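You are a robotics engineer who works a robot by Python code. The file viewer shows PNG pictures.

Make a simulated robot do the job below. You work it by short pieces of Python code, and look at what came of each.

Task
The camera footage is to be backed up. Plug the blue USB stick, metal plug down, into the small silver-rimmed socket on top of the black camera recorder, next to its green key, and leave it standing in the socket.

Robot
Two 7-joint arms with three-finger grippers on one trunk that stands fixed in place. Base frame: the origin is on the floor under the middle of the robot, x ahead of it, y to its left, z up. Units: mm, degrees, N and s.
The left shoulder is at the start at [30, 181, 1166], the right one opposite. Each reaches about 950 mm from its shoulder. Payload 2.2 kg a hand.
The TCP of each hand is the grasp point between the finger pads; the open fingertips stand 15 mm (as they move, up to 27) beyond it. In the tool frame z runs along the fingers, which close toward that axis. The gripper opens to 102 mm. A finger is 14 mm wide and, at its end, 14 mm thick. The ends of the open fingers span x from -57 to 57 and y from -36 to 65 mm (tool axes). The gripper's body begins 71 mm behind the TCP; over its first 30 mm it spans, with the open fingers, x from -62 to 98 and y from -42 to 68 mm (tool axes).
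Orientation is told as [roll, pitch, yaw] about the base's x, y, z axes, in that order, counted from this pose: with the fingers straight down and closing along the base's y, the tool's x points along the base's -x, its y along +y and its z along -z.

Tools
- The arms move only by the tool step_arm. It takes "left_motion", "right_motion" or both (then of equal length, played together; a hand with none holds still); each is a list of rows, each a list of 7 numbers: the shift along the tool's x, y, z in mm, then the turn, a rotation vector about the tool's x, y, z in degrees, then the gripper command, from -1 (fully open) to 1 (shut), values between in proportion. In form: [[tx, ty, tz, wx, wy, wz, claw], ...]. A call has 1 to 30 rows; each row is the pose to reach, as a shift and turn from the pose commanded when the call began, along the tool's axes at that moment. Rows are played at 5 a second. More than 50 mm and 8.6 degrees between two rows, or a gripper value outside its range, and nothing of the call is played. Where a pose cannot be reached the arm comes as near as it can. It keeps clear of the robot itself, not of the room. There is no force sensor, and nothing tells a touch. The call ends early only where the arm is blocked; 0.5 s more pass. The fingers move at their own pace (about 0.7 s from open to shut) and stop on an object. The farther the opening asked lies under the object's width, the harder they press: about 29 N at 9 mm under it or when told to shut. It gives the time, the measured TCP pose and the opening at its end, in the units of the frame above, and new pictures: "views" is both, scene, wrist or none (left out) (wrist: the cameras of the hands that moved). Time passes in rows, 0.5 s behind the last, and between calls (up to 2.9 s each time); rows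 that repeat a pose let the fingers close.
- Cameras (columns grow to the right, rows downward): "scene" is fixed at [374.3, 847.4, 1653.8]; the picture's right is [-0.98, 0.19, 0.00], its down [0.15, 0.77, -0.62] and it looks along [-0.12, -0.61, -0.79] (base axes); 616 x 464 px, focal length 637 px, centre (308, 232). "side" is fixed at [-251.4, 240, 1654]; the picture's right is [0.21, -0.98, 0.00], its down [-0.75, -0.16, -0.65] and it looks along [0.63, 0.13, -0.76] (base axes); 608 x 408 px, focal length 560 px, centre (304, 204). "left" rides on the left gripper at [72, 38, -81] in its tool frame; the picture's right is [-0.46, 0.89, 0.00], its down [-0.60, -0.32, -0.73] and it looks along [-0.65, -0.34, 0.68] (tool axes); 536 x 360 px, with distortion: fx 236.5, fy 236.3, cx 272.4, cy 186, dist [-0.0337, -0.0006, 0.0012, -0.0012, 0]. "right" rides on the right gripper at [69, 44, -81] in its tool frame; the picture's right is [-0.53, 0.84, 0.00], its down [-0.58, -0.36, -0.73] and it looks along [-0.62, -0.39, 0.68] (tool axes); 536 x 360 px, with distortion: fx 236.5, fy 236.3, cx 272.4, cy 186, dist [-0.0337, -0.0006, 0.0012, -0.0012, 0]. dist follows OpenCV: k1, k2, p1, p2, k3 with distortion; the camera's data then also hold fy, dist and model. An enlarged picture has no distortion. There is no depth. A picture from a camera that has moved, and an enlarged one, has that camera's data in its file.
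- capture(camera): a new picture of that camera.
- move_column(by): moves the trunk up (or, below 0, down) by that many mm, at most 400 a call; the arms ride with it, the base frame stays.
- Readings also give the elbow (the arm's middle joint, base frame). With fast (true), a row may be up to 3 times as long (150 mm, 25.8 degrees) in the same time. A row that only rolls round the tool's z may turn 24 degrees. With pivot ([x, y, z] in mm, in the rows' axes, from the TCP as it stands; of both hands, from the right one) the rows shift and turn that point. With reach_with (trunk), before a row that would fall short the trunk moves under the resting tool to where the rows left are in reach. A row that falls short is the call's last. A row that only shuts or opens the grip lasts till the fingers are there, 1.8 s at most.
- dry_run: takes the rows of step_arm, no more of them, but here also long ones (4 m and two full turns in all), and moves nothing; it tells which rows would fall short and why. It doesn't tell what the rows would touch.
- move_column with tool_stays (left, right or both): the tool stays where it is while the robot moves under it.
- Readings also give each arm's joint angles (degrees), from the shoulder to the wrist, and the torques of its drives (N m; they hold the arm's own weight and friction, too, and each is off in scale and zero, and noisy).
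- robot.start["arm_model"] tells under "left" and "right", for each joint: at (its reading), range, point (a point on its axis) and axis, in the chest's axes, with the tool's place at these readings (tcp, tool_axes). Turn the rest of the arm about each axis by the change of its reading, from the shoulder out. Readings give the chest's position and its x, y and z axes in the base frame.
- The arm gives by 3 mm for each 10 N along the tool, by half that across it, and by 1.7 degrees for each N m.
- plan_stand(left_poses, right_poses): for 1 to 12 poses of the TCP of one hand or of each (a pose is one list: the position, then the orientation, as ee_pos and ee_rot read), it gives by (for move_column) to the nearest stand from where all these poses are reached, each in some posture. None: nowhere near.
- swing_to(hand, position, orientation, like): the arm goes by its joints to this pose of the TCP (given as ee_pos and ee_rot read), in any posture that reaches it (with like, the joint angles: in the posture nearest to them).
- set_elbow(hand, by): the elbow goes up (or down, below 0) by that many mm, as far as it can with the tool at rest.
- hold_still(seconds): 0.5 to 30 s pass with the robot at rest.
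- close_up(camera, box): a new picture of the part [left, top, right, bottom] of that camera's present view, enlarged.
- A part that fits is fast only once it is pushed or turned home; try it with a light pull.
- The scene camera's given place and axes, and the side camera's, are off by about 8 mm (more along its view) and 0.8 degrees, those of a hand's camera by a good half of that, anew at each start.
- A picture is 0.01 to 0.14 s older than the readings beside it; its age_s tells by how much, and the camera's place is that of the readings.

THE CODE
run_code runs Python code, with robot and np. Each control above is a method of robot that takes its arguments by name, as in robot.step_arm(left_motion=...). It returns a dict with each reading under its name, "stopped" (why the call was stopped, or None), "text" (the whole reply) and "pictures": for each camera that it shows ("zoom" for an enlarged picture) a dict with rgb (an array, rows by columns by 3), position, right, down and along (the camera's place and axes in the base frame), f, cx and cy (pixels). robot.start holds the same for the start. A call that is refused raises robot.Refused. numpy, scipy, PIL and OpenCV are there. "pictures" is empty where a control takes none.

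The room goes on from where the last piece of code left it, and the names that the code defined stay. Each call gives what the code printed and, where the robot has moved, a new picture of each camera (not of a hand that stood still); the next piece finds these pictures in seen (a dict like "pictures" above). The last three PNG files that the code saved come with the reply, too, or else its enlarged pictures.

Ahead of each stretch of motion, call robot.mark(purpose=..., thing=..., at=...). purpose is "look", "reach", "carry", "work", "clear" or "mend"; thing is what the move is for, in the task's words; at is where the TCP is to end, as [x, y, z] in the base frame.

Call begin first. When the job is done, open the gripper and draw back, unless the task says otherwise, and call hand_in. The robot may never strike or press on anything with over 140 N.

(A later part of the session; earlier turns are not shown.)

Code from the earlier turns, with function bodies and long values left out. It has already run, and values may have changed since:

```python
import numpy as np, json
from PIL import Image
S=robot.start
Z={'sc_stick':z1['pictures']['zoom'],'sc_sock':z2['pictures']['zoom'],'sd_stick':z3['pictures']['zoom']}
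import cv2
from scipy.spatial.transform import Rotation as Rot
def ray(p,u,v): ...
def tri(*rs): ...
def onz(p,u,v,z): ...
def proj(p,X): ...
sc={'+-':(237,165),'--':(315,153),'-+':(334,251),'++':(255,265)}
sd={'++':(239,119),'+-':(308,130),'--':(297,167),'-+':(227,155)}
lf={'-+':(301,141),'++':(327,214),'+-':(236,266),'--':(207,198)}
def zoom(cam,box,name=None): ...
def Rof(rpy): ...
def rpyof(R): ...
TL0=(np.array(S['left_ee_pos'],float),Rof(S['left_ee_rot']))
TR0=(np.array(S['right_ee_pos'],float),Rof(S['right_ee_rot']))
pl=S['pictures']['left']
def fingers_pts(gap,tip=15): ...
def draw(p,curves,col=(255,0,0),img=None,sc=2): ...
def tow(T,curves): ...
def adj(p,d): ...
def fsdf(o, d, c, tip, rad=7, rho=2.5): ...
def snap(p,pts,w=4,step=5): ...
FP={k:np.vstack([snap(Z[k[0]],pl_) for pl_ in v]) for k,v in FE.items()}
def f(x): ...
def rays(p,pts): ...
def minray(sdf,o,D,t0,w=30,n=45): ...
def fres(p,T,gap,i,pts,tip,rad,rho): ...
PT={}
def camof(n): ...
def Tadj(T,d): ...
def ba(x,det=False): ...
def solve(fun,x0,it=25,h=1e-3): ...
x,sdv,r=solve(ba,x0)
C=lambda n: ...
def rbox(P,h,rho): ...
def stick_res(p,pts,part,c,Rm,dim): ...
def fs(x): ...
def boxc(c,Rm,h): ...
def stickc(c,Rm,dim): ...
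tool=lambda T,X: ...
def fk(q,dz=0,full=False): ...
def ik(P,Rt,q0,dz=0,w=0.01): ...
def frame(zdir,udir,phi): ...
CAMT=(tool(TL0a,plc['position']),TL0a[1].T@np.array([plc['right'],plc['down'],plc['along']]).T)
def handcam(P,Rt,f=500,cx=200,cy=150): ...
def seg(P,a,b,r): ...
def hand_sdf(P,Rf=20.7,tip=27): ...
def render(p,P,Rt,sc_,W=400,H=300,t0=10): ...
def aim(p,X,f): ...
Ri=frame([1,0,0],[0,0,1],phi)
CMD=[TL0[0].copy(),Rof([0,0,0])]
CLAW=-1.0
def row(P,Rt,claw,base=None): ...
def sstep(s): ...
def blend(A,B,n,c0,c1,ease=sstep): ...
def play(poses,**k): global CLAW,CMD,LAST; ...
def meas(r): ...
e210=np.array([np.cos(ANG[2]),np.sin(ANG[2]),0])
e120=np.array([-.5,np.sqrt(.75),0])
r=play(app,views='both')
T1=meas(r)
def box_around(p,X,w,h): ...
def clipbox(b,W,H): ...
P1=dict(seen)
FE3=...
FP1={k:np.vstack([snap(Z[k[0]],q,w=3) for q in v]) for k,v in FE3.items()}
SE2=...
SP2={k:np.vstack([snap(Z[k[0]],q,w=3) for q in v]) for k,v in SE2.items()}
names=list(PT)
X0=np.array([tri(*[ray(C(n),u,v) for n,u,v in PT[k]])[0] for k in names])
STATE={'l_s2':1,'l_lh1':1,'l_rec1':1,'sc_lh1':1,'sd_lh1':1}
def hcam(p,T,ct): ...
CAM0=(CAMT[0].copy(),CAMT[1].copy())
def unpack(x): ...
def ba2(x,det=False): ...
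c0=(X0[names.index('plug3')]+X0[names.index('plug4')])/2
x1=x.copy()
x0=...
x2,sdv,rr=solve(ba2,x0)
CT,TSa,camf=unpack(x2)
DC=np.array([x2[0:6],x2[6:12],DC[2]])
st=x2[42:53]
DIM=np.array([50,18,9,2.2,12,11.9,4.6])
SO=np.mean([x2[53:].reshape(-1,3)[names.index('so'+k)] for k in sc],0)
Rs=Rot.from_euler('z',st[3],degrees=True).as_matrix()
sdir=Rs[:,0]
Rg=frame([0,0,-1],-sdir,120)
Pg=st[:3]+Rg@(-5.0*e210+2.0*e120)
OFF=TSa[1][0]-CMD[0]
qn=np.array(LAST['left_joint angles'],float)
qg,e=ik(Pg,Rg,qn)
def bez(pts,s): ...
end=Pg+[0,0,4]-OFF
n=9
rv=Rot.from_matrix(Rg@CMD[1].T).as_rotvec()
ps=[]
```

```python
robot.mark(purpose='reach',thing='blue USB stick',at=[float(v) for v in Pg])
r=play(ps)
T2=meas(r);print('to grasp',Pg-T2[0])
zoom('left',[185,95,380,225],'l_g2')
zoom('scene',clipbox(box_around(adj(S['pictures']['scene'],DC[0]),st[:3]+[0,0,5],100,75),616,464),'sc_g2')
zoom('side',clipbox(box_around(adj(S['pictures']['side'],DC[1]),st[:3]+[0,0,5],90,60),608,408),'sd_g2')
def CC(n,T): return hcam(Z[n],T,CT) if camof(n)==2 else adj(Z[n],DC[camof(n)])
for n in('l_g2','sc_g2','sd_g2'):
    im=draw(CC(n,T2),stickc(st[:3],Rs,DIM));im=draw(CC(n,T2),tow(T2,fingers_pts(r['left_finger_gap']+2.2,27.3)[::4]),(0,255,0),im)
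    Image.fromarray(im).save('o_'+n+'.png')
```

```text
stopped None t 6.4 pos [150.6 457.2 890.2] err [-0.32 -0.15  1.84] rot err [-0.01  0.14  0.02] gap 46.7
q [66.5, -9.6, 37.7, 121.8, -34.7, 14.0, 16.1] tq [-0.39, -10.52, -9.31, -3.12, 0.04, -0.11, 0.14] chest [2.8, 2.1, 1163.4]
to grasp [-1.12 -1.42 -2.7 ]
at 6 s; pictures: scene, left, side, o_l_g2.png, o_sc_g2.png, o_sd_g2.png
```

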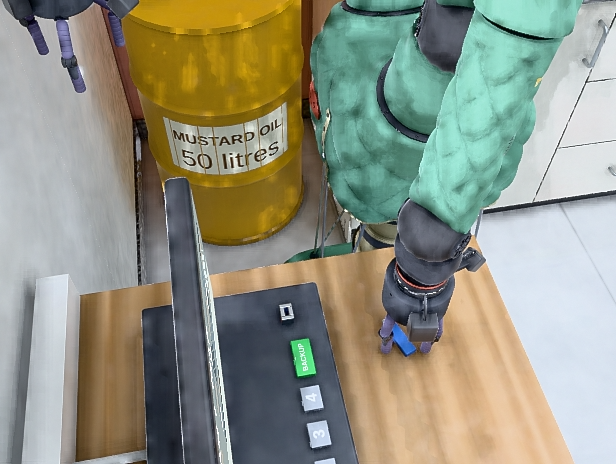

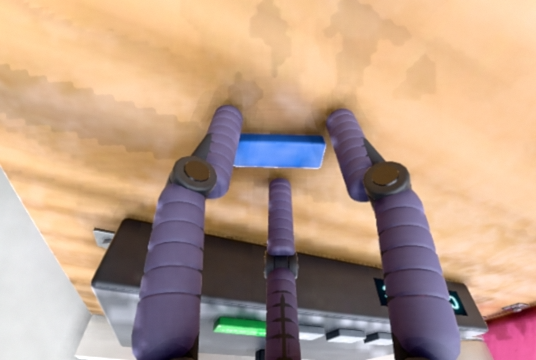

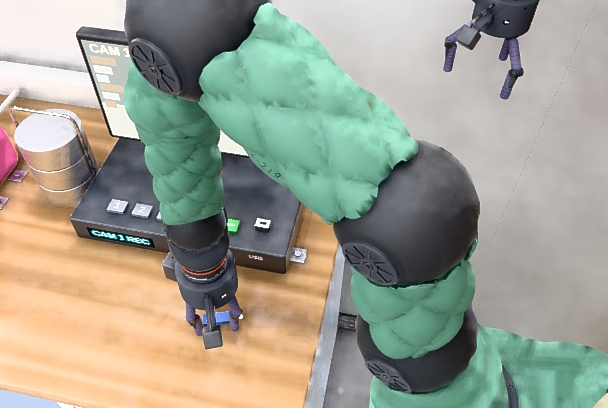

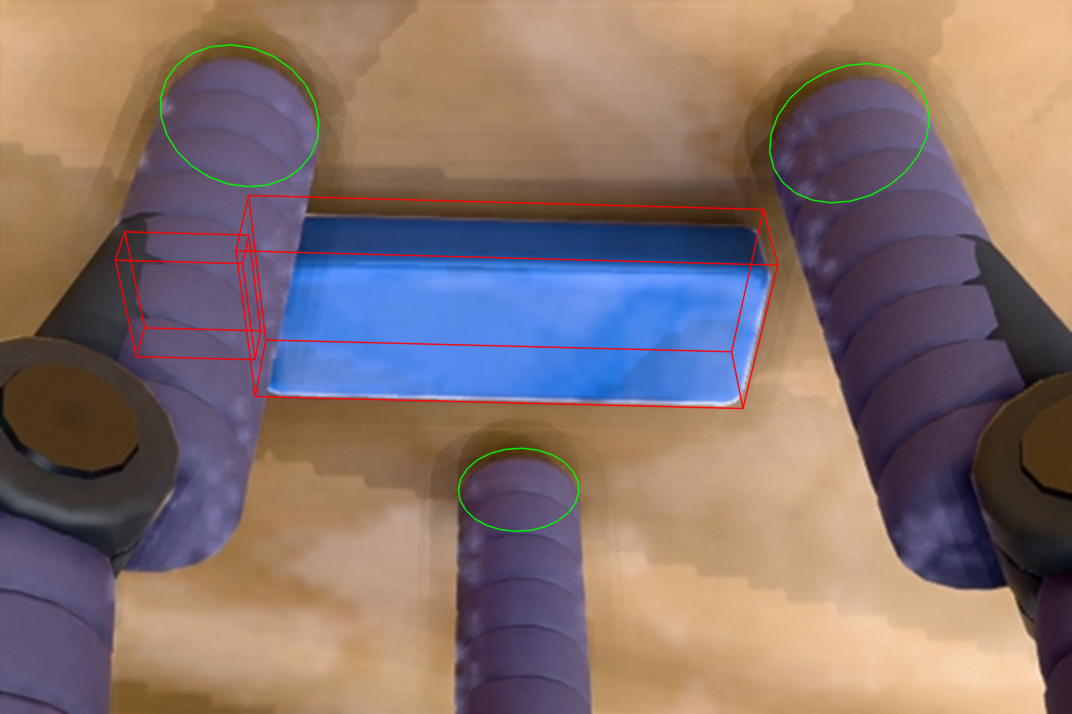

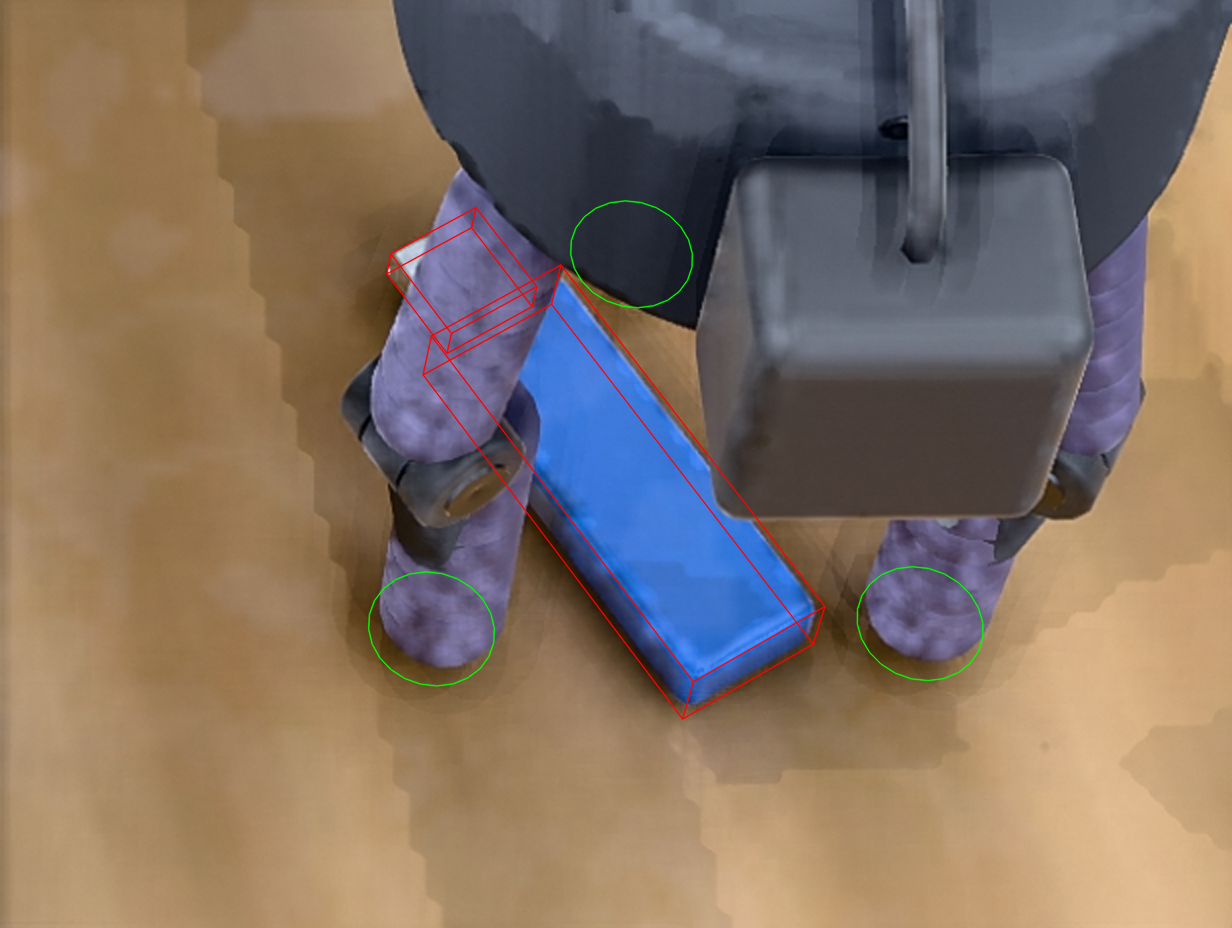

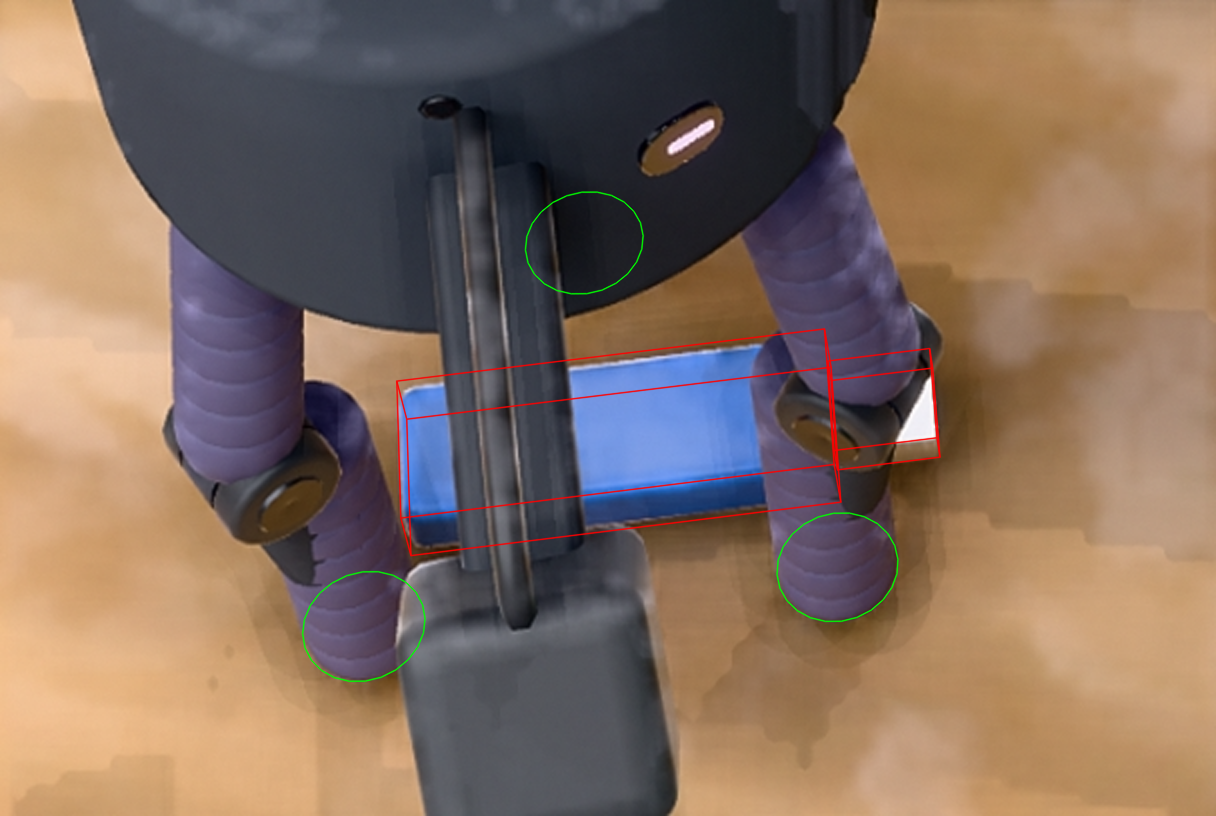

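```python
FE4={('sc_g2',2):[[(194,268),(190,300),(194,318),(206,330),(222,334),(240,327),(250,312),(262,262)]],
     ('sc_g2',0):[[(443,266),(434,295),(437,315),(450,327),(466,331),(484,322),(503,284)]],
     ('sd_g2',0):[[(147,300),(153,324),(165,337),(182,340),(196,334)]],
     ('sd_g2',1):[[(385,252),(390,290),(400,305),(418,310),(436,304),(447,285),(446,258)]]}
FP2={k:np.vstack([snap(Z[k[0]],q,w=3) for q in v]) for k,v in FE4.items()}
SP3=np.vstack([snap(Z['l_g2'],q,w=3) for q in [[(158,107),(260,110),(368,113)],[(380,118),(385,138),(373,195)],[(362,202),(250,200),(142,197)]]])
def f(d):
    T=Tadj(T2,d)
    return np.concatenate([fres(CC(k[0],T),T,46.7+2.24,k[1],FP2[k],27.26,6.82,2.22)/0.3 for k in FP2]+[stick_res(CC('l_g2',T),SP3,'b',st[:3],Rs,st[4:])/0.3,d[:3]/0.6,d[3:]/0.15])
d,s_,rr=solve(f,np.zeros(6));print(d,s_,rr.std()*.3)
T2a=Tadj(T2,d);print('true',T2a[0],'to grasp',Pg-T2a[0],'stick in tool',tool(T2a,st[:3])@e120,tool(T2a,st[:3])@e210,tool(T2a,st[:3])[2])
```

```text
[-1.05 -0.81  0.41 -0.    0.1  -0.14] [0.06 0.06 0.07 0.12 0.12 0.08] 0.17018295726439917
true [149.55 456.39 890.61] to grasp [-0.07 -0.61 -3.11] stick in tool -2.571211106185921 4.842877971485597 26.657331831714664
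at 6 s; pictures: none, as the robot has not moved
```

```python
Pc=CMD[0]+[0,-0.2,-3.2]
robot.mark(purpose='reach',thing='blue USB stick',at=[float(v) for v in T2a[0]+[0,-0.2,-3.2]])
ps=[(CMD[0]+(Pc-CMD[0])*.7,CMD[1],0.15),(Pc,CMD[1],0.3),(Pc,CMD[1],0.45),(Pc,CMD[1],0.65),(Pc,CMD[1],1.0)]
r=play(ps);T3=meas(r)
zoom('left',[185,95,380,225],'l_g3')
zoom('scene',clipbox(box_around(adj(S['pictures']['scene'],DC[0]),st[:3]+[0,0,5],100,75),616,464),'sc_g3')
zoom('side',clipbox(box_around(adj(S['pictures']['side'],DC[1]),st[:3]+[0,0,5],90,60),608,408),'sd_g3')
```

```text
stopped None t 8.1 pos [149.9 456.2 887.4] err [-1.02 -0.95  2.24] rot err [0.06 0.08 0.02] gap 24.8
q [66.6, -9.6, 38.5, 121.3, -35.4, 13.6, 16.8] tq [0.27, -9.83, -9.07, -2.25, 0.15, 0.21, 0.01] chest [3.0, 2.0, 1163.4]
at 8 s; pictures: scene, left, side, l_g3.png, sc_g3.png, sd_g3.png
```

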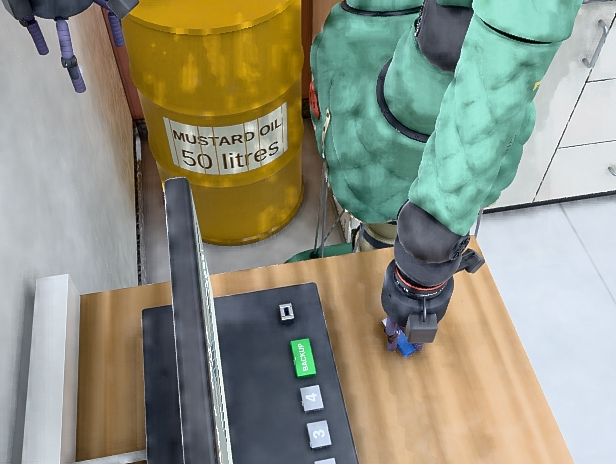

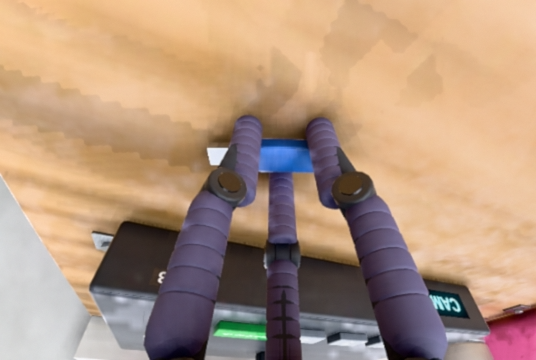

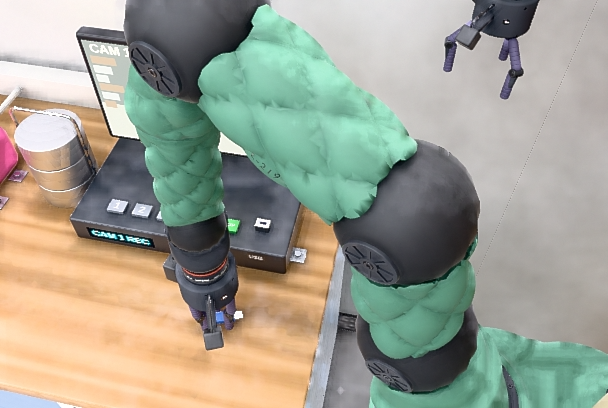

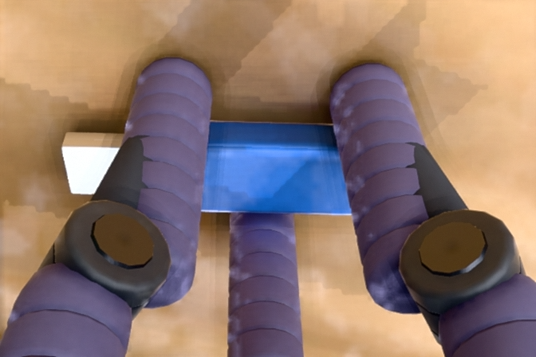

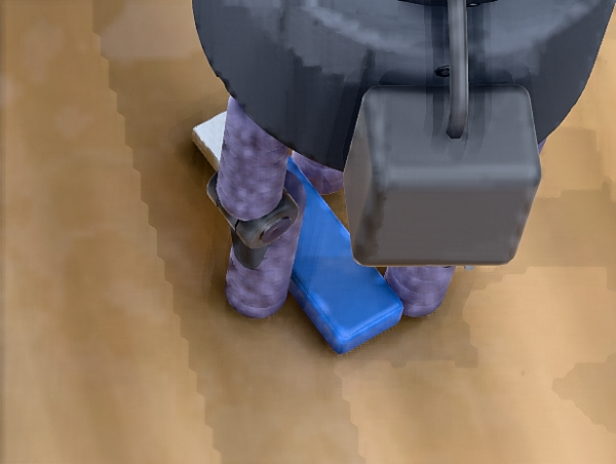

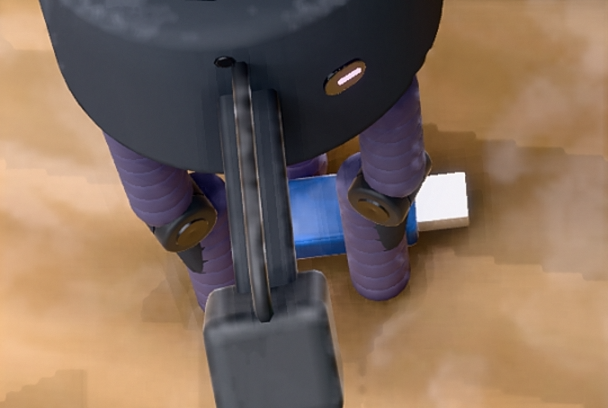

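```python
OFF=np.array([-1.2,-1.0,2.3])
cT=-2.57*e120+4.84*e210+np.array([0,0,23.4]);tipT=cT-37*e120
Ph=SO+[0,0,9]-Ri@tipT;print('hover',Ph,'turn',np.degrees(np.linalg.norm(Rot.from_matrix(Ri@CMD[1].T).as_rotvec())))
n=26;rv=Rot.from_matrix(Ri@CMD[1].T).as_rotvec();end=Ph-OFF;car=[]
for i in range(1,n+1):
    t=i/n;s=sstep(t)*0.6+0.4*(1-(1-t)**2)*sstep(min(1,t*4))
    P=bez([CMD[0],CMD[0]+[0,0,90],np.array([205,440,1020.]),end+[0,0,50],end],s)
    a=sstep(np.clip((t-0.08)/0.82,0,1))
    car.append((P,Rot.from_rotvec(rv*a).as_matrix()@CMD[1],1.0))
q=np.array(LAST['left_joint angles'],float);prev=CMD
for P,Rt,c in car:
    q,e=ik(P,Rt,q,w=0.02)
    print(P,'tip',P+Rt@tipT,'d',round(np.linalg.norm(P-prev[0]),1),round(np.degrees(Rot.from_matrix(Rt@prev[1].T).magnitude()),1),np.round(q),round(e,2));prev=(P,Rt)
print(robot.dry_run(left_motion=[row(*p) for p in car])['text'])
```

```text
hover [284.14 424.86 976.76] turn 132.13446254353988
[150.93 457.14 886.78] tip [169.   421.61 863.38] d 1.6 0.0 [ 67.  -9.  38. 121. -35.  14.  16.] 0.0
[151.1  457.09 893.46] tip [169.17 421.56 870.06] d 6.7 0.0 [ 67. -10.  37. 122. -34.  14.  15.] 0.0
[152.09 456.79 905.98] tip [170.01 421.3  882.4 ] d 12.6 0.7 [ 66. -11.  35. 124. -32.  15.  13.] 0.0
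[154.98 455.92 922.81] tip [172.43 420.59 898.64] d 17.1 2.3 [ 65. -13.  33. 127. -31.  15.  11.] 0.0
[160.52 454.32 940.82] tip [177.23 419.3  915.69] d 18.9 3.7 [ 64. -17.  32. 129. -31.  15.  10.] 0.0
[168.03 452.24 956.54] tip [183.81 417.75 930.12] d 17.5 5.0 [ 63. -21.  32. 132. -33.  13.   9.] 0.0
[175.46 450.26 967.81] tip [190.23 416.57 939.81] d 13.6 6.1 [ 62. -26.  34. 133. -37.   9.  10.] 0.01
[183.64 448.14 977.4 ] tip [197.4 415.6 947.6] d 12.8 7.0 [ 62. -32.  39. 133. -41.   5.   9.] 0.01
[192.75 445.85 985.79] tip [205.63 414.82 954.04] d 12.6 7.8 [ 62. -40.  45. 133. -44.   0.   7.] 0.01
[202.58 443.45 992.83] tip [214.78 414.31 959.09] d 12.3 8.4 [ 64. -46.  50. 133. -45.  -6.   2.] 0.01
[212.84 441.03 998.46] tip [224.68 414.11 962.79] d 12.0 8.9 [ 66. -50.  54. 133. -47. -14.  -3.] 0.0
[ 223.24  438.64 1002.61] tip [235.08 414.24 965.18] d 11.5 9.2 [ 69. -52.  59. 133. -50. -24.  -8.] 0.0
[ 233.49  436.35 1005.3 ] tip [245.7  414.65 966.36] d 10.8 9.3 [ 73. -53.  63. 132. -54. -35. -14.] 0.0
[ 243.26  434.24 1006.55] tip [256.23 415.29 966.44] d 10.1 9.2 [ 77. -53.  69. 129. -58. -45. -19.] 0.0
[ 252.3   432.33 1006.47] tip [266.35 416.09 965.53] d 9.2 9.0 [ 80. -52.  74. 125. -62. -54. -25.] 0.0
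[ 260.37  430.68 1005.16] tip [275.75 416.97 963.78] d 8.3 8.7 [ 82. -50.  80. 120. -67. -63. -31.] 0.0
[ 267.3   429.29 1002.8 ] tip [284.16 417.86 961.3 ] d 7.5 8.1 [ 84. -47.  85. 113. -71. -70. -36.] 0.0
[273.01 428.17 999.58] tip [291.4  418.71 958.24] d 6.6 7.4 [ 85. -44.  89. 107. -75. -75. -40.] 0.0
[277.46 427.32 995.76] tip [297.32 419.46 954.76] d 5.9 6.6 [ 85. -40.  92. 100. -78. -79. -44.] 0.0
[280.73 426.7  991.57] tip [301.9  420.09 951.02] d 5.3 5.6 [ 86. -37.  94.  95. -81. -83. -47.] 0.0
[282.94 426.3  987.31] tip [305.18 420.58 947.19] d 4.8 4.4 [ 86. -32.  94.  91. -83. -85. -50.] 0.0
[284.29 426.05 983.26] tip [307.27 420.91 943.49] d 4.3 3.0 [ 86. -29.  94.  88. -85. -87. -52.] 0.0
[284.98 425.93 979.7 ] tip [308.35 421.06 940.11] d 3.6 1.5 [ 85. -27.  94.  86. -86. -88. -54.] 0.0
[285.26 425.88 976.9 ] tip [308.66 421.04 937.33] d 2.8 0.1 [ 85. -26.  94.  86. -86. -88. -54.] 0.0
[285.33 425.86 975.09] tip [308.73 421.02 935.52] d 1.8 0.0 [ 85. -25.  94.  85. -86. -88. -54.] 0.0
[285.34 425.86 974.46] tip [308.74 421.02 934.89] d 0.6 0.0 [ 85. -25.  94.  85. -86. -88. -54.] 0.0
every row is in reach
at 8 s; pictures: scene, side
```

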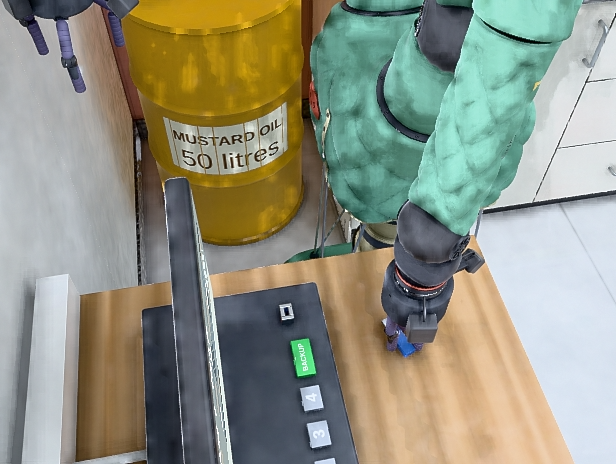

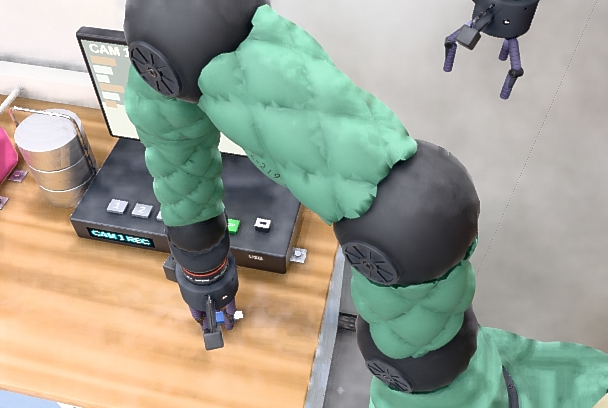

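```python
def trap(t,a):
    t=np.clip(t,0,1);v=1/(1-a)
    return v*t*t/(2*a) if t<a else (1-v*(1-t)**2/(2*a) if t>1-a else v*(t-a/2))
n=29;car=[]
for i in range(1,n+1):
    t=i/n;s=sstep(t)*0.6+0.4*(1-(1-t)**2)*sstep(min(1,t*4))
    P=bez([CMD[0],CMD[0]+[0,0,90],np.array([205,440,1015.]),end+[0,0,50],end],s)
    car.append((P,Rot.from_rotvec(rv*trap((t-0.07)/0.83,0.3)).as_matrix()@CMD[1],1.0))
print(max(np.degrees(Rot.from_matrix(a[1]@b[1].T).magnitude()) for a,b in zip(car[1:],car[:-1])))
txt=robot.dry_run(left_motion=[row(*p) for p in car])['text'];print(txt)
if txt.strip()=='every row is in reach':
    robot.mark(purpose='carry',thing='blue USB stick',at=[float(v) for v in Ph])
    r=play(car);T4=meas(r)
    zoom('left',[140,95,380,255],'l_a4')
    zoom('scene',clipbox(box_around(adj(S['pictures']['scene'],DC[0]),SO+[0,0,30],100,75),616,464),'sc_a4')
    zoom('side',clipbox(box_around(adj(S['pictures']['side'],DC[1]),SO+[0,0,30],100,67),608,408),'sd_a4')
```

```text
7.842273282897503
every row is in reach
stopped None t 14.7 pos [283.7 425.6 976.6] err [-1.64 -0.26  2.14] rot err [-0.2   0.17 -0.  ] gap 24.8
q [85.5, -15.4, 81.7, 93.4, -85.7, -88.4, -59.9] tq [-0.66, -9.55, -9.17, -1.71, 0.19, -1.68, 0.0] chest [2.9, 2.8, 1162.1]
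at 15 s; pictures: scene, left, side, l_a4.png, sc_a4.png, sd_a4.png
```

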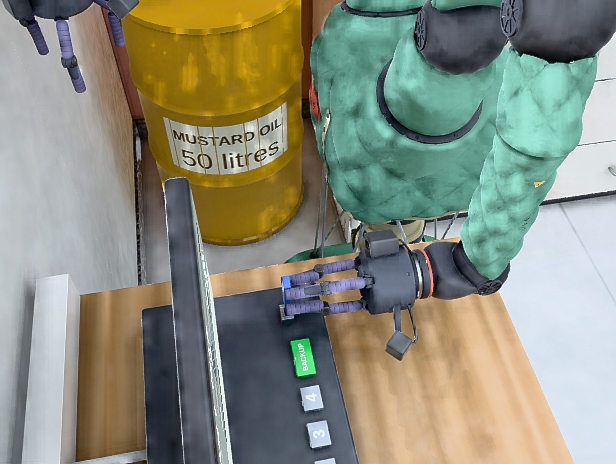

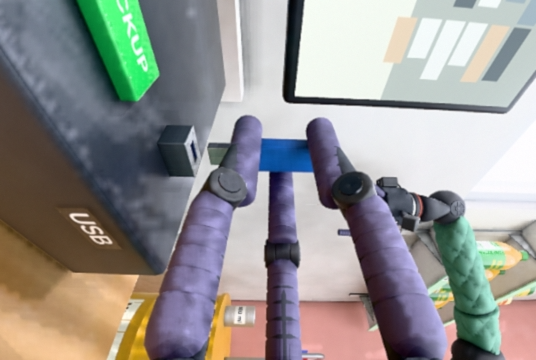

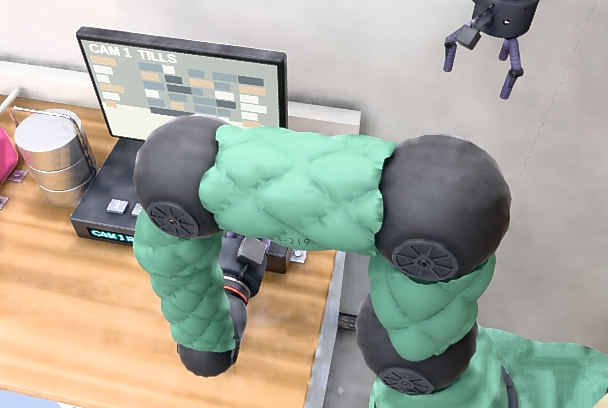

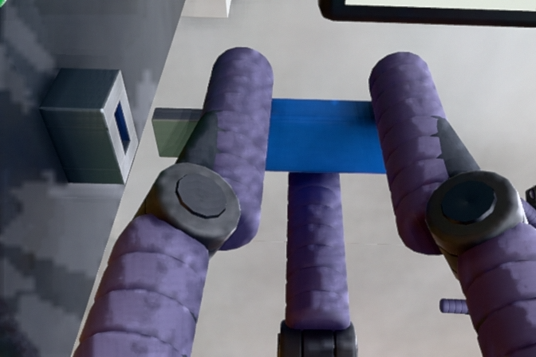

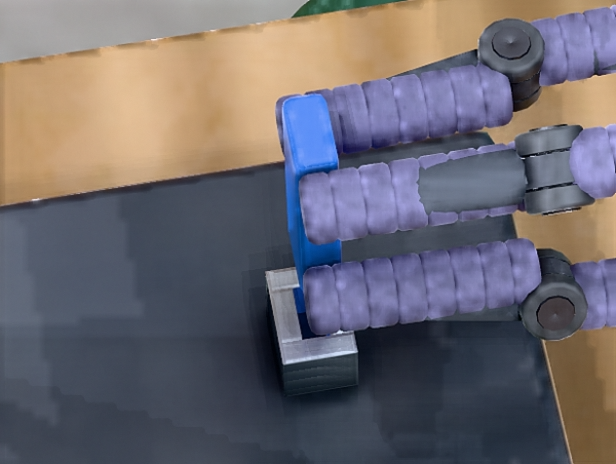

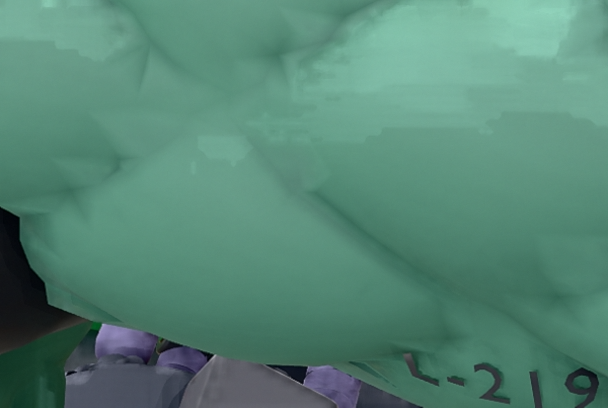

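```python
zoom('left',[150,115,240,185],'l_b4')
zoom('left',[185,95,380,225],'l_c4')
p=Z['l_b4'];Image.fromarray(cv2.resize(p['rgb'],None,fx=2,fy=2,interpolation=cv2.INTER_CUBIC)).save('l_b4.png')
a=Z['l_c4']['rgb'].astype(float);b=Z['l_g3']['rgb'].astype(float)
Image.fromarray(cv2.resize(((a+b)/2).astype(np.uint8),None,fx=2,fy=2,interpolation=cv2.INTER_CUBIC)).save('l_c4.png')
Image.fromarray(cv2.resize(Z['sc_a4']['rgb'][70:420,220:460],None,fx=3,fy=3,interpolation=cv2.INTER_CUBIC)).save('sc_a4x.png')
```

```text
at 15 s; pictures: l_b4.png, l_c4.png, sc_a4x.png
```

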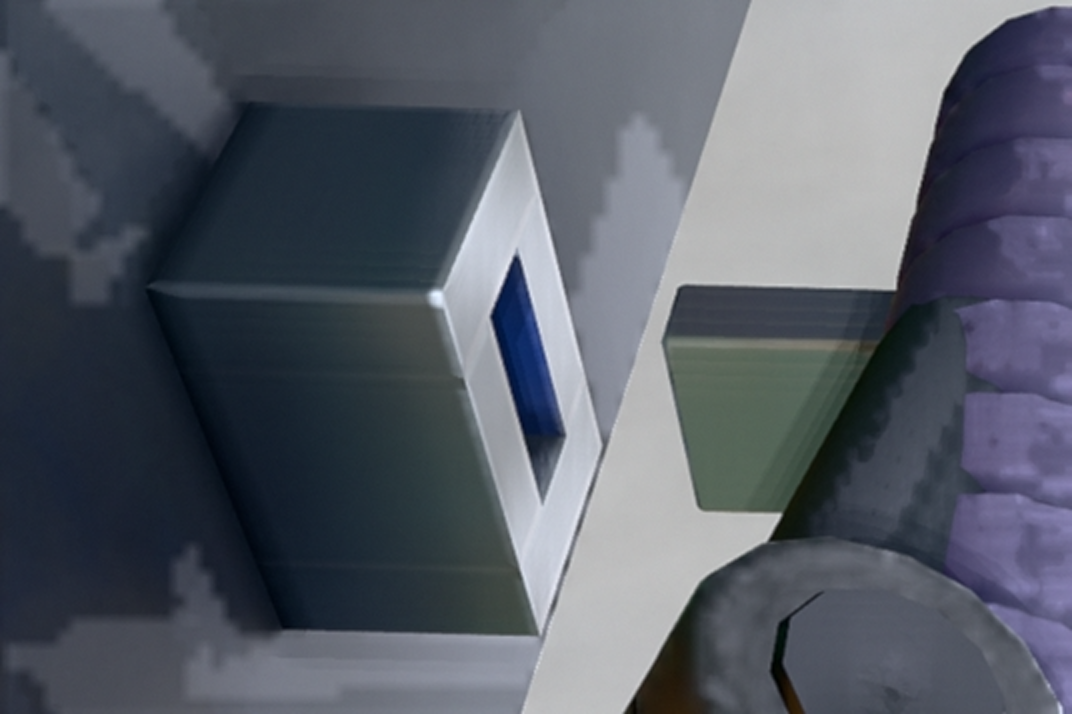

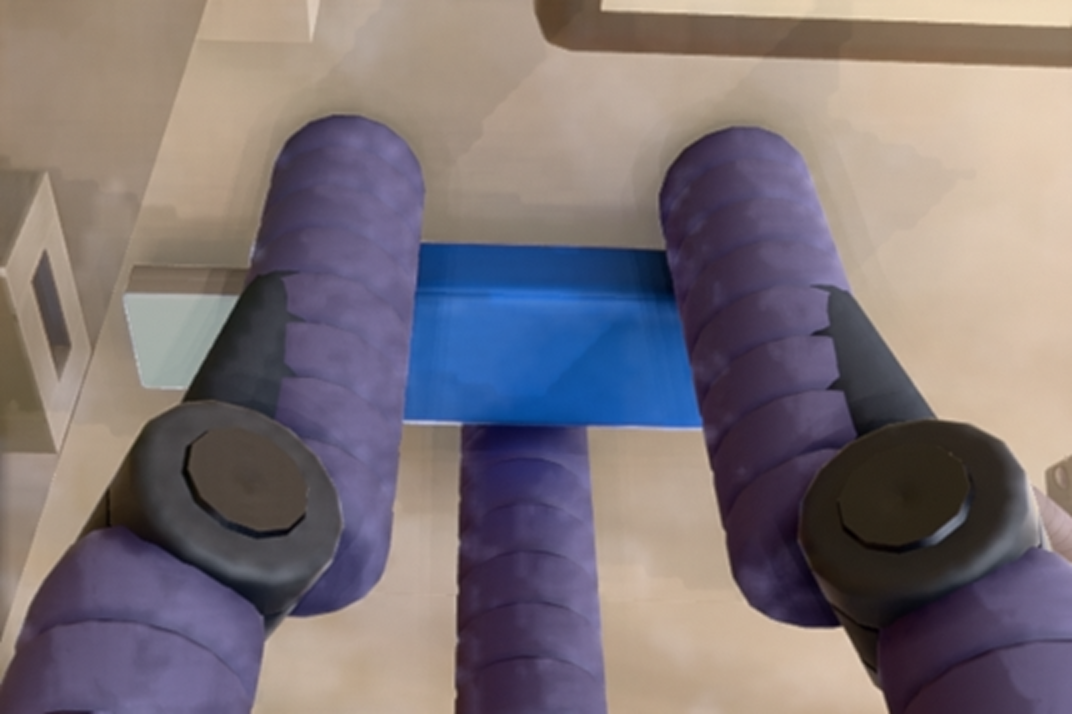

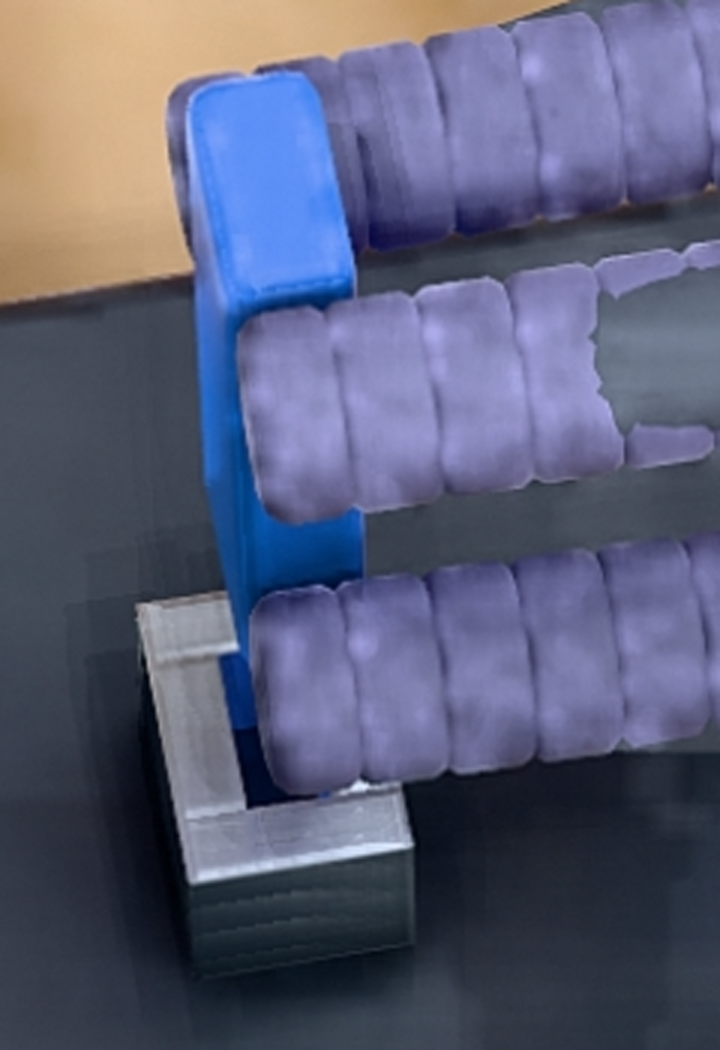

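```python
def sc3(pl_): return [(220+u/3,70+v/3) for u,v in pl_]
def h2(pl_): return [(u/2,v/2) for u,v in pl_]
E4={('l_b4','p'):[h2([(688,285),(890,291)]),h2([(678,290),(665,335)]),h2([(665,348),(697,503)]),h2([(706,511),(776,512)])],
    ('l_c4','b'):[h2([(428,243),(660,249)]),h2([(410,422),(460,423)]),h2([(592,427),(698,429)])],
    ('sc_a4','b'):[sc3([(196,280),(205,470)]),sc3([(208,500),(236,630)]),sc3([(362,515),(363,572)]),sc3([(215,79),(245,75)]),sc3([(324,110),(352,258)]),sc3([(188,125),(191,190)]),sc3([(260,73),(300,72)])]}
E3={('sc_g3','b'):[[(291,294),(326,340)],[(346,354),(392,329)],[(298,168),(345,230)]],
    ('sc_g3','p'):[[(194,126),(222,112)]],
    ('sd_g3','b'):[[(292,179),(334,175)],[(299,258),(343,253)]],
    ('sd_g3','p'):[[(428,175),(462,172)],[(466,177),(469,220)],[(464,227),(422,231)]]}
SP4={k:np.vstack([snap(Z[k[0]],q,w=2.5,step=4) for q in v]) for k,v in {**E4,**E3}.items()}
sg={'++':(1,1),'+-':(1,-1),'-+':(-1,1),'--':(-1,-1)}
OBS=[('sc_sock',0,'o',k,sc[k]) for k in sc]+[('sd_sock',0,'o',k,sd[k]) for k in sd]+[('l_sock',0,'o',k,lf[k]) for k in lf]
OBS+=[('l_sock',0,'s',k,v) for k,v in zip(('--','-+','++','+-'),[(237,208),(288,179),(298,204),(247,234)])]
OBS+=[('sc_sock',0,'s',k,v) for k,v in zip(('+-','--','-+','++'),[(265,182),(296,178),(305,234),(275,239)])]
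OBS+=[('l_b4',4,'o',k,(u/2,v/2)) for k,(u,v) in {'++':(520,110),'-+':(440,292),'--':(539,636),'+-':(602,443)}.items()]
OBS+=[('l_b4',4,'s',k,(u/2,v/2)) for k,(u,v) in {'++':(517,251),'-+':(491,316),'--':(543,505),'+-':(566,434)}.items()]
OBS+=[('sc_a4',4,'o',k,(220+u/3,70+v/3)) for k,(u,v) in {'+-':(137,605),'++':(189,883),'-+':(414,847)}.items()]
RsT=np.array([-e120,np.cross([0,0,-1.],-e120),[0,0,-1.]]).T   # stick axes in the tool
def un4(x):
    so=x[0:3];Rso=Rot.from_euler('z',x[3],degrees=True).as_matrix()
    Ts={0:Tadj(TSa[0],x[8:14]),3:Tadj(T3,x[14:20]),4:Tadj(T4,x[20:26])}
    ct=(CT[0]+x[26:29],CT[1]@Rot.from_rotvec(np.radians(x[29:32])).as_matrix())
    c=cT+x[32:35];Rm=RsT@Rot.from_rotvec(np.radians(x[35:38])).as_matrix()
    return so,Rso,Ts,ct,c,Rm,x[38:45]
def f4(x,det=False):
    so,Rso,Ts,ct,c,Rm,dim=un4(x);r=[];info=[]
    cam=lambda n,s: hcam(Z[n],Ts[s],ct) if camof(n)==2 else adj(Z[n],DC[camof(n)])
    for n,s,w,k,uv in OBS:
        h=x[4:6] if w=='o' else x[6:8]
        e=proj(cam(n,s),so+Rso@np.r_[np.array(sg[k])*h/2,0])-uv;r.append(e/0.8);info.append((n,w,k,e))
    for k in SP4:
        s=3 if k[0].endswith('3') else 4;T=Ts[s]
        e=stick_res(cam(k[0],s),SP4[k],k[1],T[0]+T[1]@c,T[1]@Rm,dim);r.append(e/0.1/np.sqrt(max(len(e)/10,1)));info.append((k,e.mean(),e.std()))
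    r+=[x[8:11]/.4,x[11:14]/.08,x[14:17]/.6,x[17:20]/.12,x[20:23]/.6,x[23:26]/.12,x[26:29]/.35,x[29:32]/.1,x[32:35]/.6,x[35:38]/1.5,(dim-DIM)/[.2,.2,.2,.3,.2,.2,.2]]
    return info if det else np.concatenate(r)
x4,s4,rr=solve(f4,np.r_[SO,0,15.9,23.1,5.9,12.7,np.zeros(30),DIM])
print(rr@rr,len(rr));print(x4[:8],x4[8:38].reshape(-1,6),x4[38:],s4[32:38],sep='\n')
for i in f4(x4,True): print(i)
def rel(x):
    so,Rso,Ts,ct,c,Rm,dim=un4(x);T=Ts[4];Rw=T[1]@Rm
    tip=T[0]+T[1]@c+Rw[:,0]*(dim[0]/2+dim[4])
    want=Rso@np.array([[0,0,-1.],[0,1,0],[1,0,0]]).T
    if want[:,1]@Rw[:,1]<0: want=want@np.diag([1,-1,-1.])
    return np.r_[tip-so,np.degrees(Rot.from_matrix(want@Rw.T).as_rotvec())]
print('tip - socket, turn needed',rel(x4))
J=np.stack([(f4(x4+1e-3*e)-rr)/1e-3 for e in np.eye(len(x4))],1);G=np.stack([(rel(x4+1e-3*e)-rel(x4))/1e-3 for e in np.eye(len(x4))],1)
print('sd',np.sqrt(np.diag(G@np.linalg.inv(J.T@J)@G.T)))
```

```text
88.89898647139823 366
[307.53 420.08 928.29  -0.13  15.95  23.03   5.89  12.73]
[[-0.03  0.02 -0.12  0.01  0.01  0.  ]
 [-0.19  0.02  0.28  0.08 -0.01 -0.02]
 [-0.89 -0.16 -0.23  0.05  0.01 -0.03]
 [ 0.28  0.07 -0.39 -0.03 -0.01  0.06]
 [-0.65 -0.27  0.26 -0.05 -0.09 -0.18]]
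[49.91 18.02  8.98  2.26 11.91 11.89  4.74]
[0.24 0.26 0.27 0.43 0.14 0.13]
('sc_sock', 'o', '+-', array([-1.07, -0.15]))
('sc_sock', 'o', '--', array([ 0.01, -0.63]))
('sc_sock', 'o', '-+', array([1.04, 0.7 ]))
('sc_sock', 'o', '++', array([-0.31, -0.38]))
('sd_sock', 'o', '++', array([ 0.42, -0.62]))
('sd_sock', 'o', '+-', array([-0.42,  0.01]))
('sd_sock', 'o', '--', array([-1.48,  0.63]))
('sd_sock', 'o', '-+', array([-0.35,  0.75]))
('l_sock', 'o', '-+', array([-0.52,  1.5 ]))
('l_sock', 'o', '++', array([ 0.08, -0.02]))
('l_sock', 'o', '+-', array([ 0.3 , -0.33]))
('l_sock', 'o', '--', array([0.14, 0.14]))
('l_sock', 's', '--', array([-0.21,  0.09]))
('l_sock', 's', '-+', array([-0.07, -0.95]))
('l_sock', 's', '++', array([-0.03,  0.09]))
('l_sock', 's', '+-', array([ 0.35, -0.68]))
('sc_sock', 's', '+-', array([0.15, 0.9 ]))
('sc_sock', 's', '--', array([-1.57,  0.25]))
('sc_sock', 's', '-+', array([ 0.29, -0.76]))
('sc_sock', 's', '++', array([ 0.74, -1.03]))
('l_b4', 'o', '++', array([-0.38, -0.29]))
('l_b4', 'o', '-+', array([-0.11,  0.69]))
('l_b4', 'o', '--', array([ 0.64, -0.42]))
('l_b4', 'o', '+-', array([0.29, 1.83]))
('l_b4', 's', '++', array([ 0.25, -1.71]))
('l_b4', 's', '-+', array([-0.57,  0.02]))
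('l_b4', 's', '--', array([-0.5 , -0.59]))
('l_b4', 's', '+-', array([0.09, 0.23]))
('sc_a4', 'o', '+-', array([-0.01, -0.36]))
('sc_a4', 'o', '++', array([ 0.09, -0.31]))
('sc_a4', 'o', '-+', array([-0.24, -0.31]))
(('l_b4', 'p'), np.float64(-0.005118335887347944), np.float64(0.02172990400486052))
(('l_c4', 'b'), np.float64(-0.02653227814527422), np.float64(0.030076704852916365))
(('sc_a4', 'b'), np.float64(0.014073612509286256), np.float64(0.07970775959674554))
(('sc_g3', 'b'), np.float64(-0.049134593075275096), np.float64(0.05543177797761034))
(('sc_g3', 'p'), np.float64(0.02302861906050285), np.float64(0.04292267403681954))
(('sd_g3', 'b'), np.float64(0.060134401058972525), np.float64(0.12482418663348195))
(('sd_g3', 'p'), np.float64(-0.014083597295354607), np.float64(0.060603726091147045))
tip - socket, turn needed [-1.25 -0.18  8.67 -0.03 -0.28 -0.15]
sd [0.09 0.09 0.07 0.14 0.12 0.44]
at 15 s; pictures: none, as the robot has not moved
```

```python
so,Rso,Ts,ct4,c4,Rm4,dim4=un4(x4);tipT=c4+Rm4[:,0]*(dim4[0]/2+dim4[4])
def shift(d,rot=(0,0,0)):
    Rn=Rot.from_rotvec(np.radians(rot)).as_matrix()@CMD[1]
    return (CMD[0]+CMD[1]@tipT+np.array(d)-Rn@tipT,Rn)
B=shift([1.25,0.18,-6.7],[0,-0.28,-0.1])
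robot.mark(purpose='carry',thing='blue USB stick',at=[float(v) for v in Ts[4][0]+B[0]-CMD[0]])
r=play(blend(CMD,B,4,1,1));T5=meas(r)
zoom('left',[160,115,250,185],'l_b5')
zoom('scene',clipbox(box_around(adj(S['pictures']['scene'],DC[0]),SO+[0,0,30],100,75),616,464),'sc_a5')
def big(n,crop=None,k=2):
    im=Z[n]['rgb'];im=im if crop is None else im[crop[1]:crop[3],crop[0]:crop[2]]
    Image.fromarray(cv2.resize(im,None,fx=k,fy=k,interpolation=cv2.INTER_CUBIC)).save(n+'.png')
big('l_b5');big('sc_a5',(220,70,460,420),3)
```

```text
stopped None t 15.7 pos [283.5 424.9 969.8] err [-2.91 -1.19  2.16] rot err [-0.2   0.37  0.15] gap 24.8
q [85.4, -14.1, 82.3, 92.3, -85.6, -88.5, -60.5] tq [-0.32, -9.51, -9.0, -1.71, 0.13, -1.63, -0.01] chest [3.0, 2.9, 1162.1]
at 16 s; pictures: scene, left, side, l_b5.png, sc_a5.png
```

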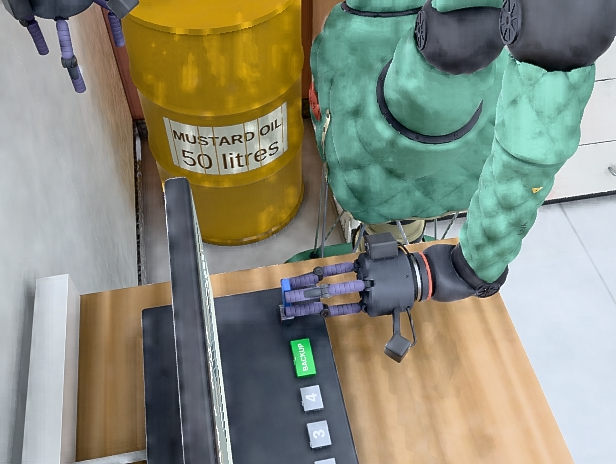

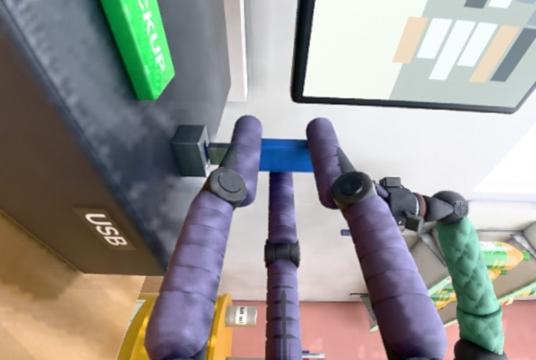

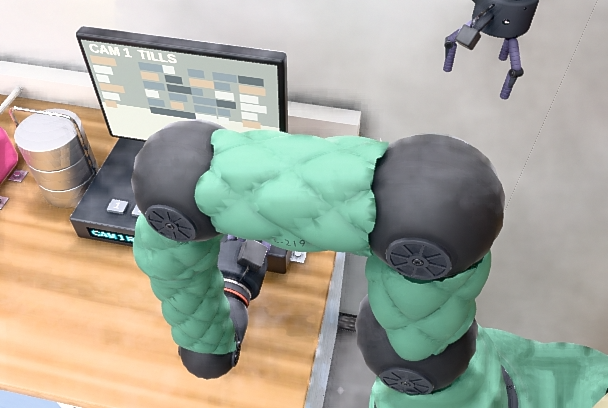

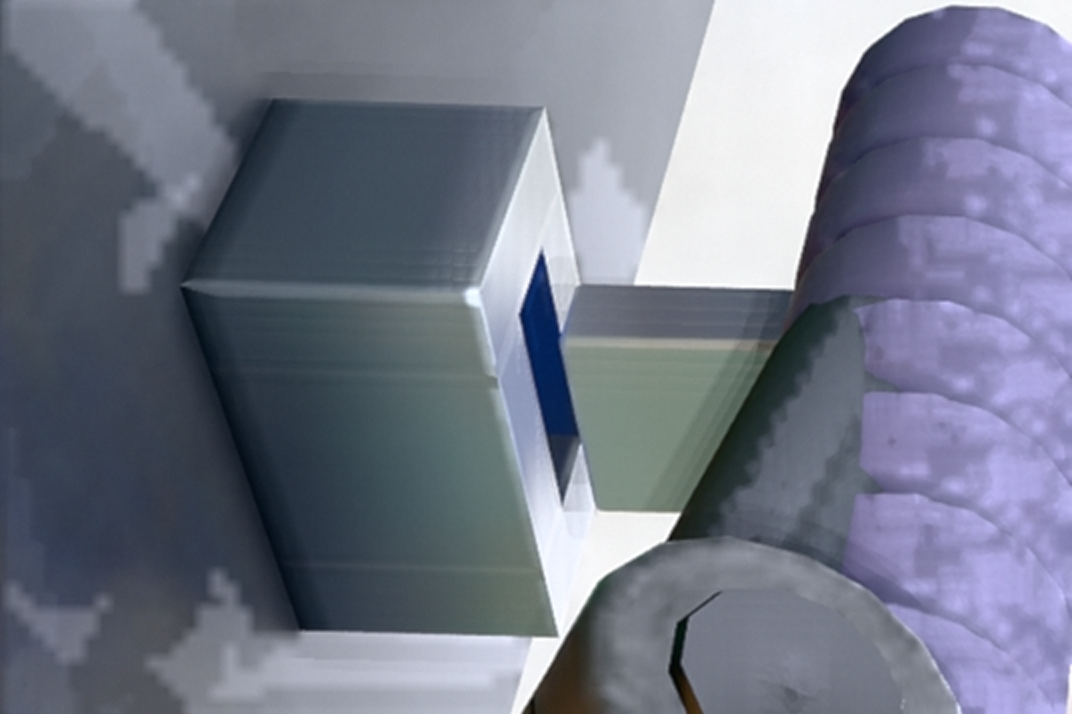

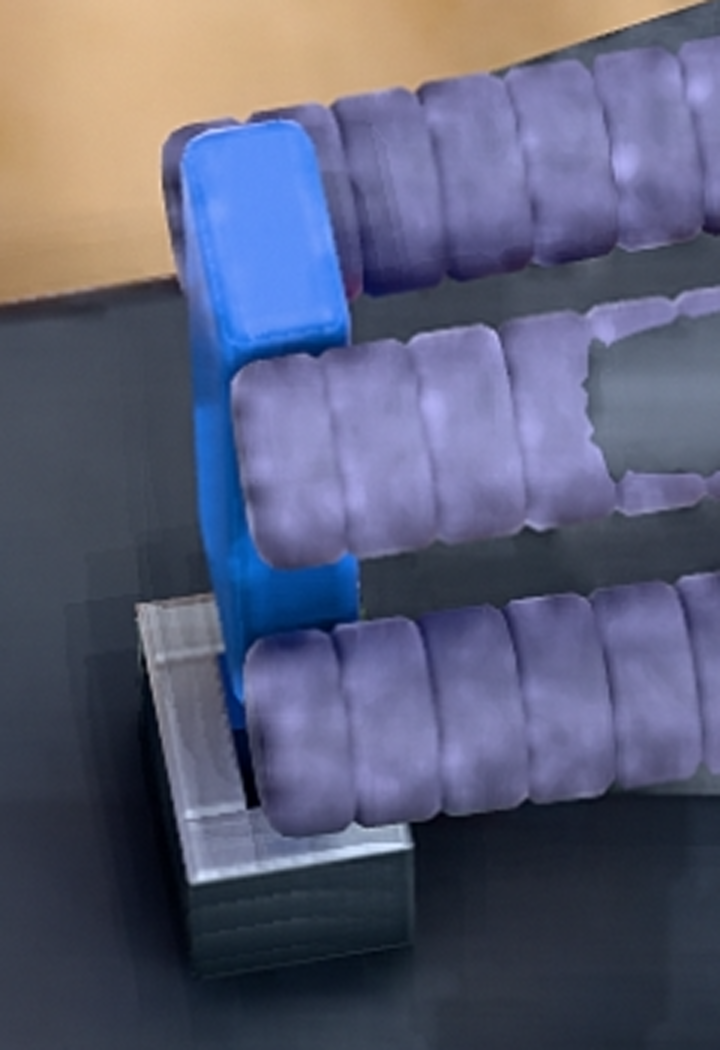

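```python
def fit_hand(T,lname,corners,sname,edges):
    pts=np.vstack([snap(Z[sname],q,w=2.5,step=4) for q in edges])
    def f(d):
        Ta=Tadj(T,d);cm=hcam(Z[lname],Ta,ct4);r=[]
        for w,k,uv in corners:
            h=x4[4:6] if w=='o' else x4[6:8]
            r.append((proj(cm,so+Rso@np.r_[np.array(sg[k])*h/2,0])-np.array(uv)/2)/0.8)
        e=stick_res(adj(Z[sname],DC[0]),pts,'b',Ta[0]+Ta[1]@c4,Ta[1]@Rm4,dim4)
        return np.concatenate(r+[e/0.1/np.sqrt(len(e)/10),d[:3]/.7,d[3:]/.12])
    d,s,rr=solve(f,np.zeros(6));Ta=Tadj(T,d)
    xx=x4.copy();xx[20:23]=Ta[0]-T4[0];xx[23:26]=np.degrees(Rot.from_matrix(Ta[1]@T4[1].T).as_rotvec())
    print('corr',d,'sd',s,'chi',rr@rr,len(rr));print('tip - socket, turn needed',rel(xx));return Ta,rel(xx)
T5a,e5=fit_hand(T5,'l_b5',[('o','++',(544,107)),('o','-+',(479,290)),('o','--',(558,637)),('s','++',(542,249)),('s','-+',(519,315)),('s','--',(562,504)),('s','+-',(579,435))],
  'sc_a5',[sc3([(191,330),(199,515)]),sc3([(203,548),(230,680)]),sc3([(357,565),(358,615)]),sc3([(208,128),(238,124)]),sc3([(318,160),(346,305)]),sc3([(182,175),(185,240)]),sc3([(254,122),(294,120)])])
```

```text
corr [-0.35 -0.08 -0.27  0.04  0.02  0.08] sd [0.04 0.08 0.06 0.08 0.08 0.11] chi 20.579211844785462 71
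tip - socket, turn needed [-0.85 -0.75  1.87 -0.02 -0.2  -0.3 ]
at 16 s; pictures: none, as the robot has not moved
```

```python
B=shift([0.85,0.75,-0.9])
robot.mark(purpose='carry',thing='blue USB stick',at=[float(v) for v in T5a[0]+B[0]-CMD[0]])
r=play(blend(CMD,B,2,1,1));T6=meas(r)
zoom('left',[160,115,250,185],'l_b6')
zoom('scene',clipbox(box_around(adj(S['pictures']['scene'],DC[0]),SO+[0,0,30],100,75),616,464),'sc_a6')
big('l_b6');big('sc_a6',(220,70,460,420),3)
```

```text
stopped None t 16.6 pos [285.4 424.7 969.7] err [-1.86 -2.14  2.96] rot err [-0.    0.11 -0.  ] gap 24.8
q [85.1, -13.7, 82.5, 91.8, -85.3, -88.7, -60.8] tq [-0.63, -10.33, -9.25, -1.23, 0.13, -1.62, 0.11] chest [3.0, 2.8, 1162.1]
at 17 s; pictures: scene, side, l_b6.png, sc_a6.png
```

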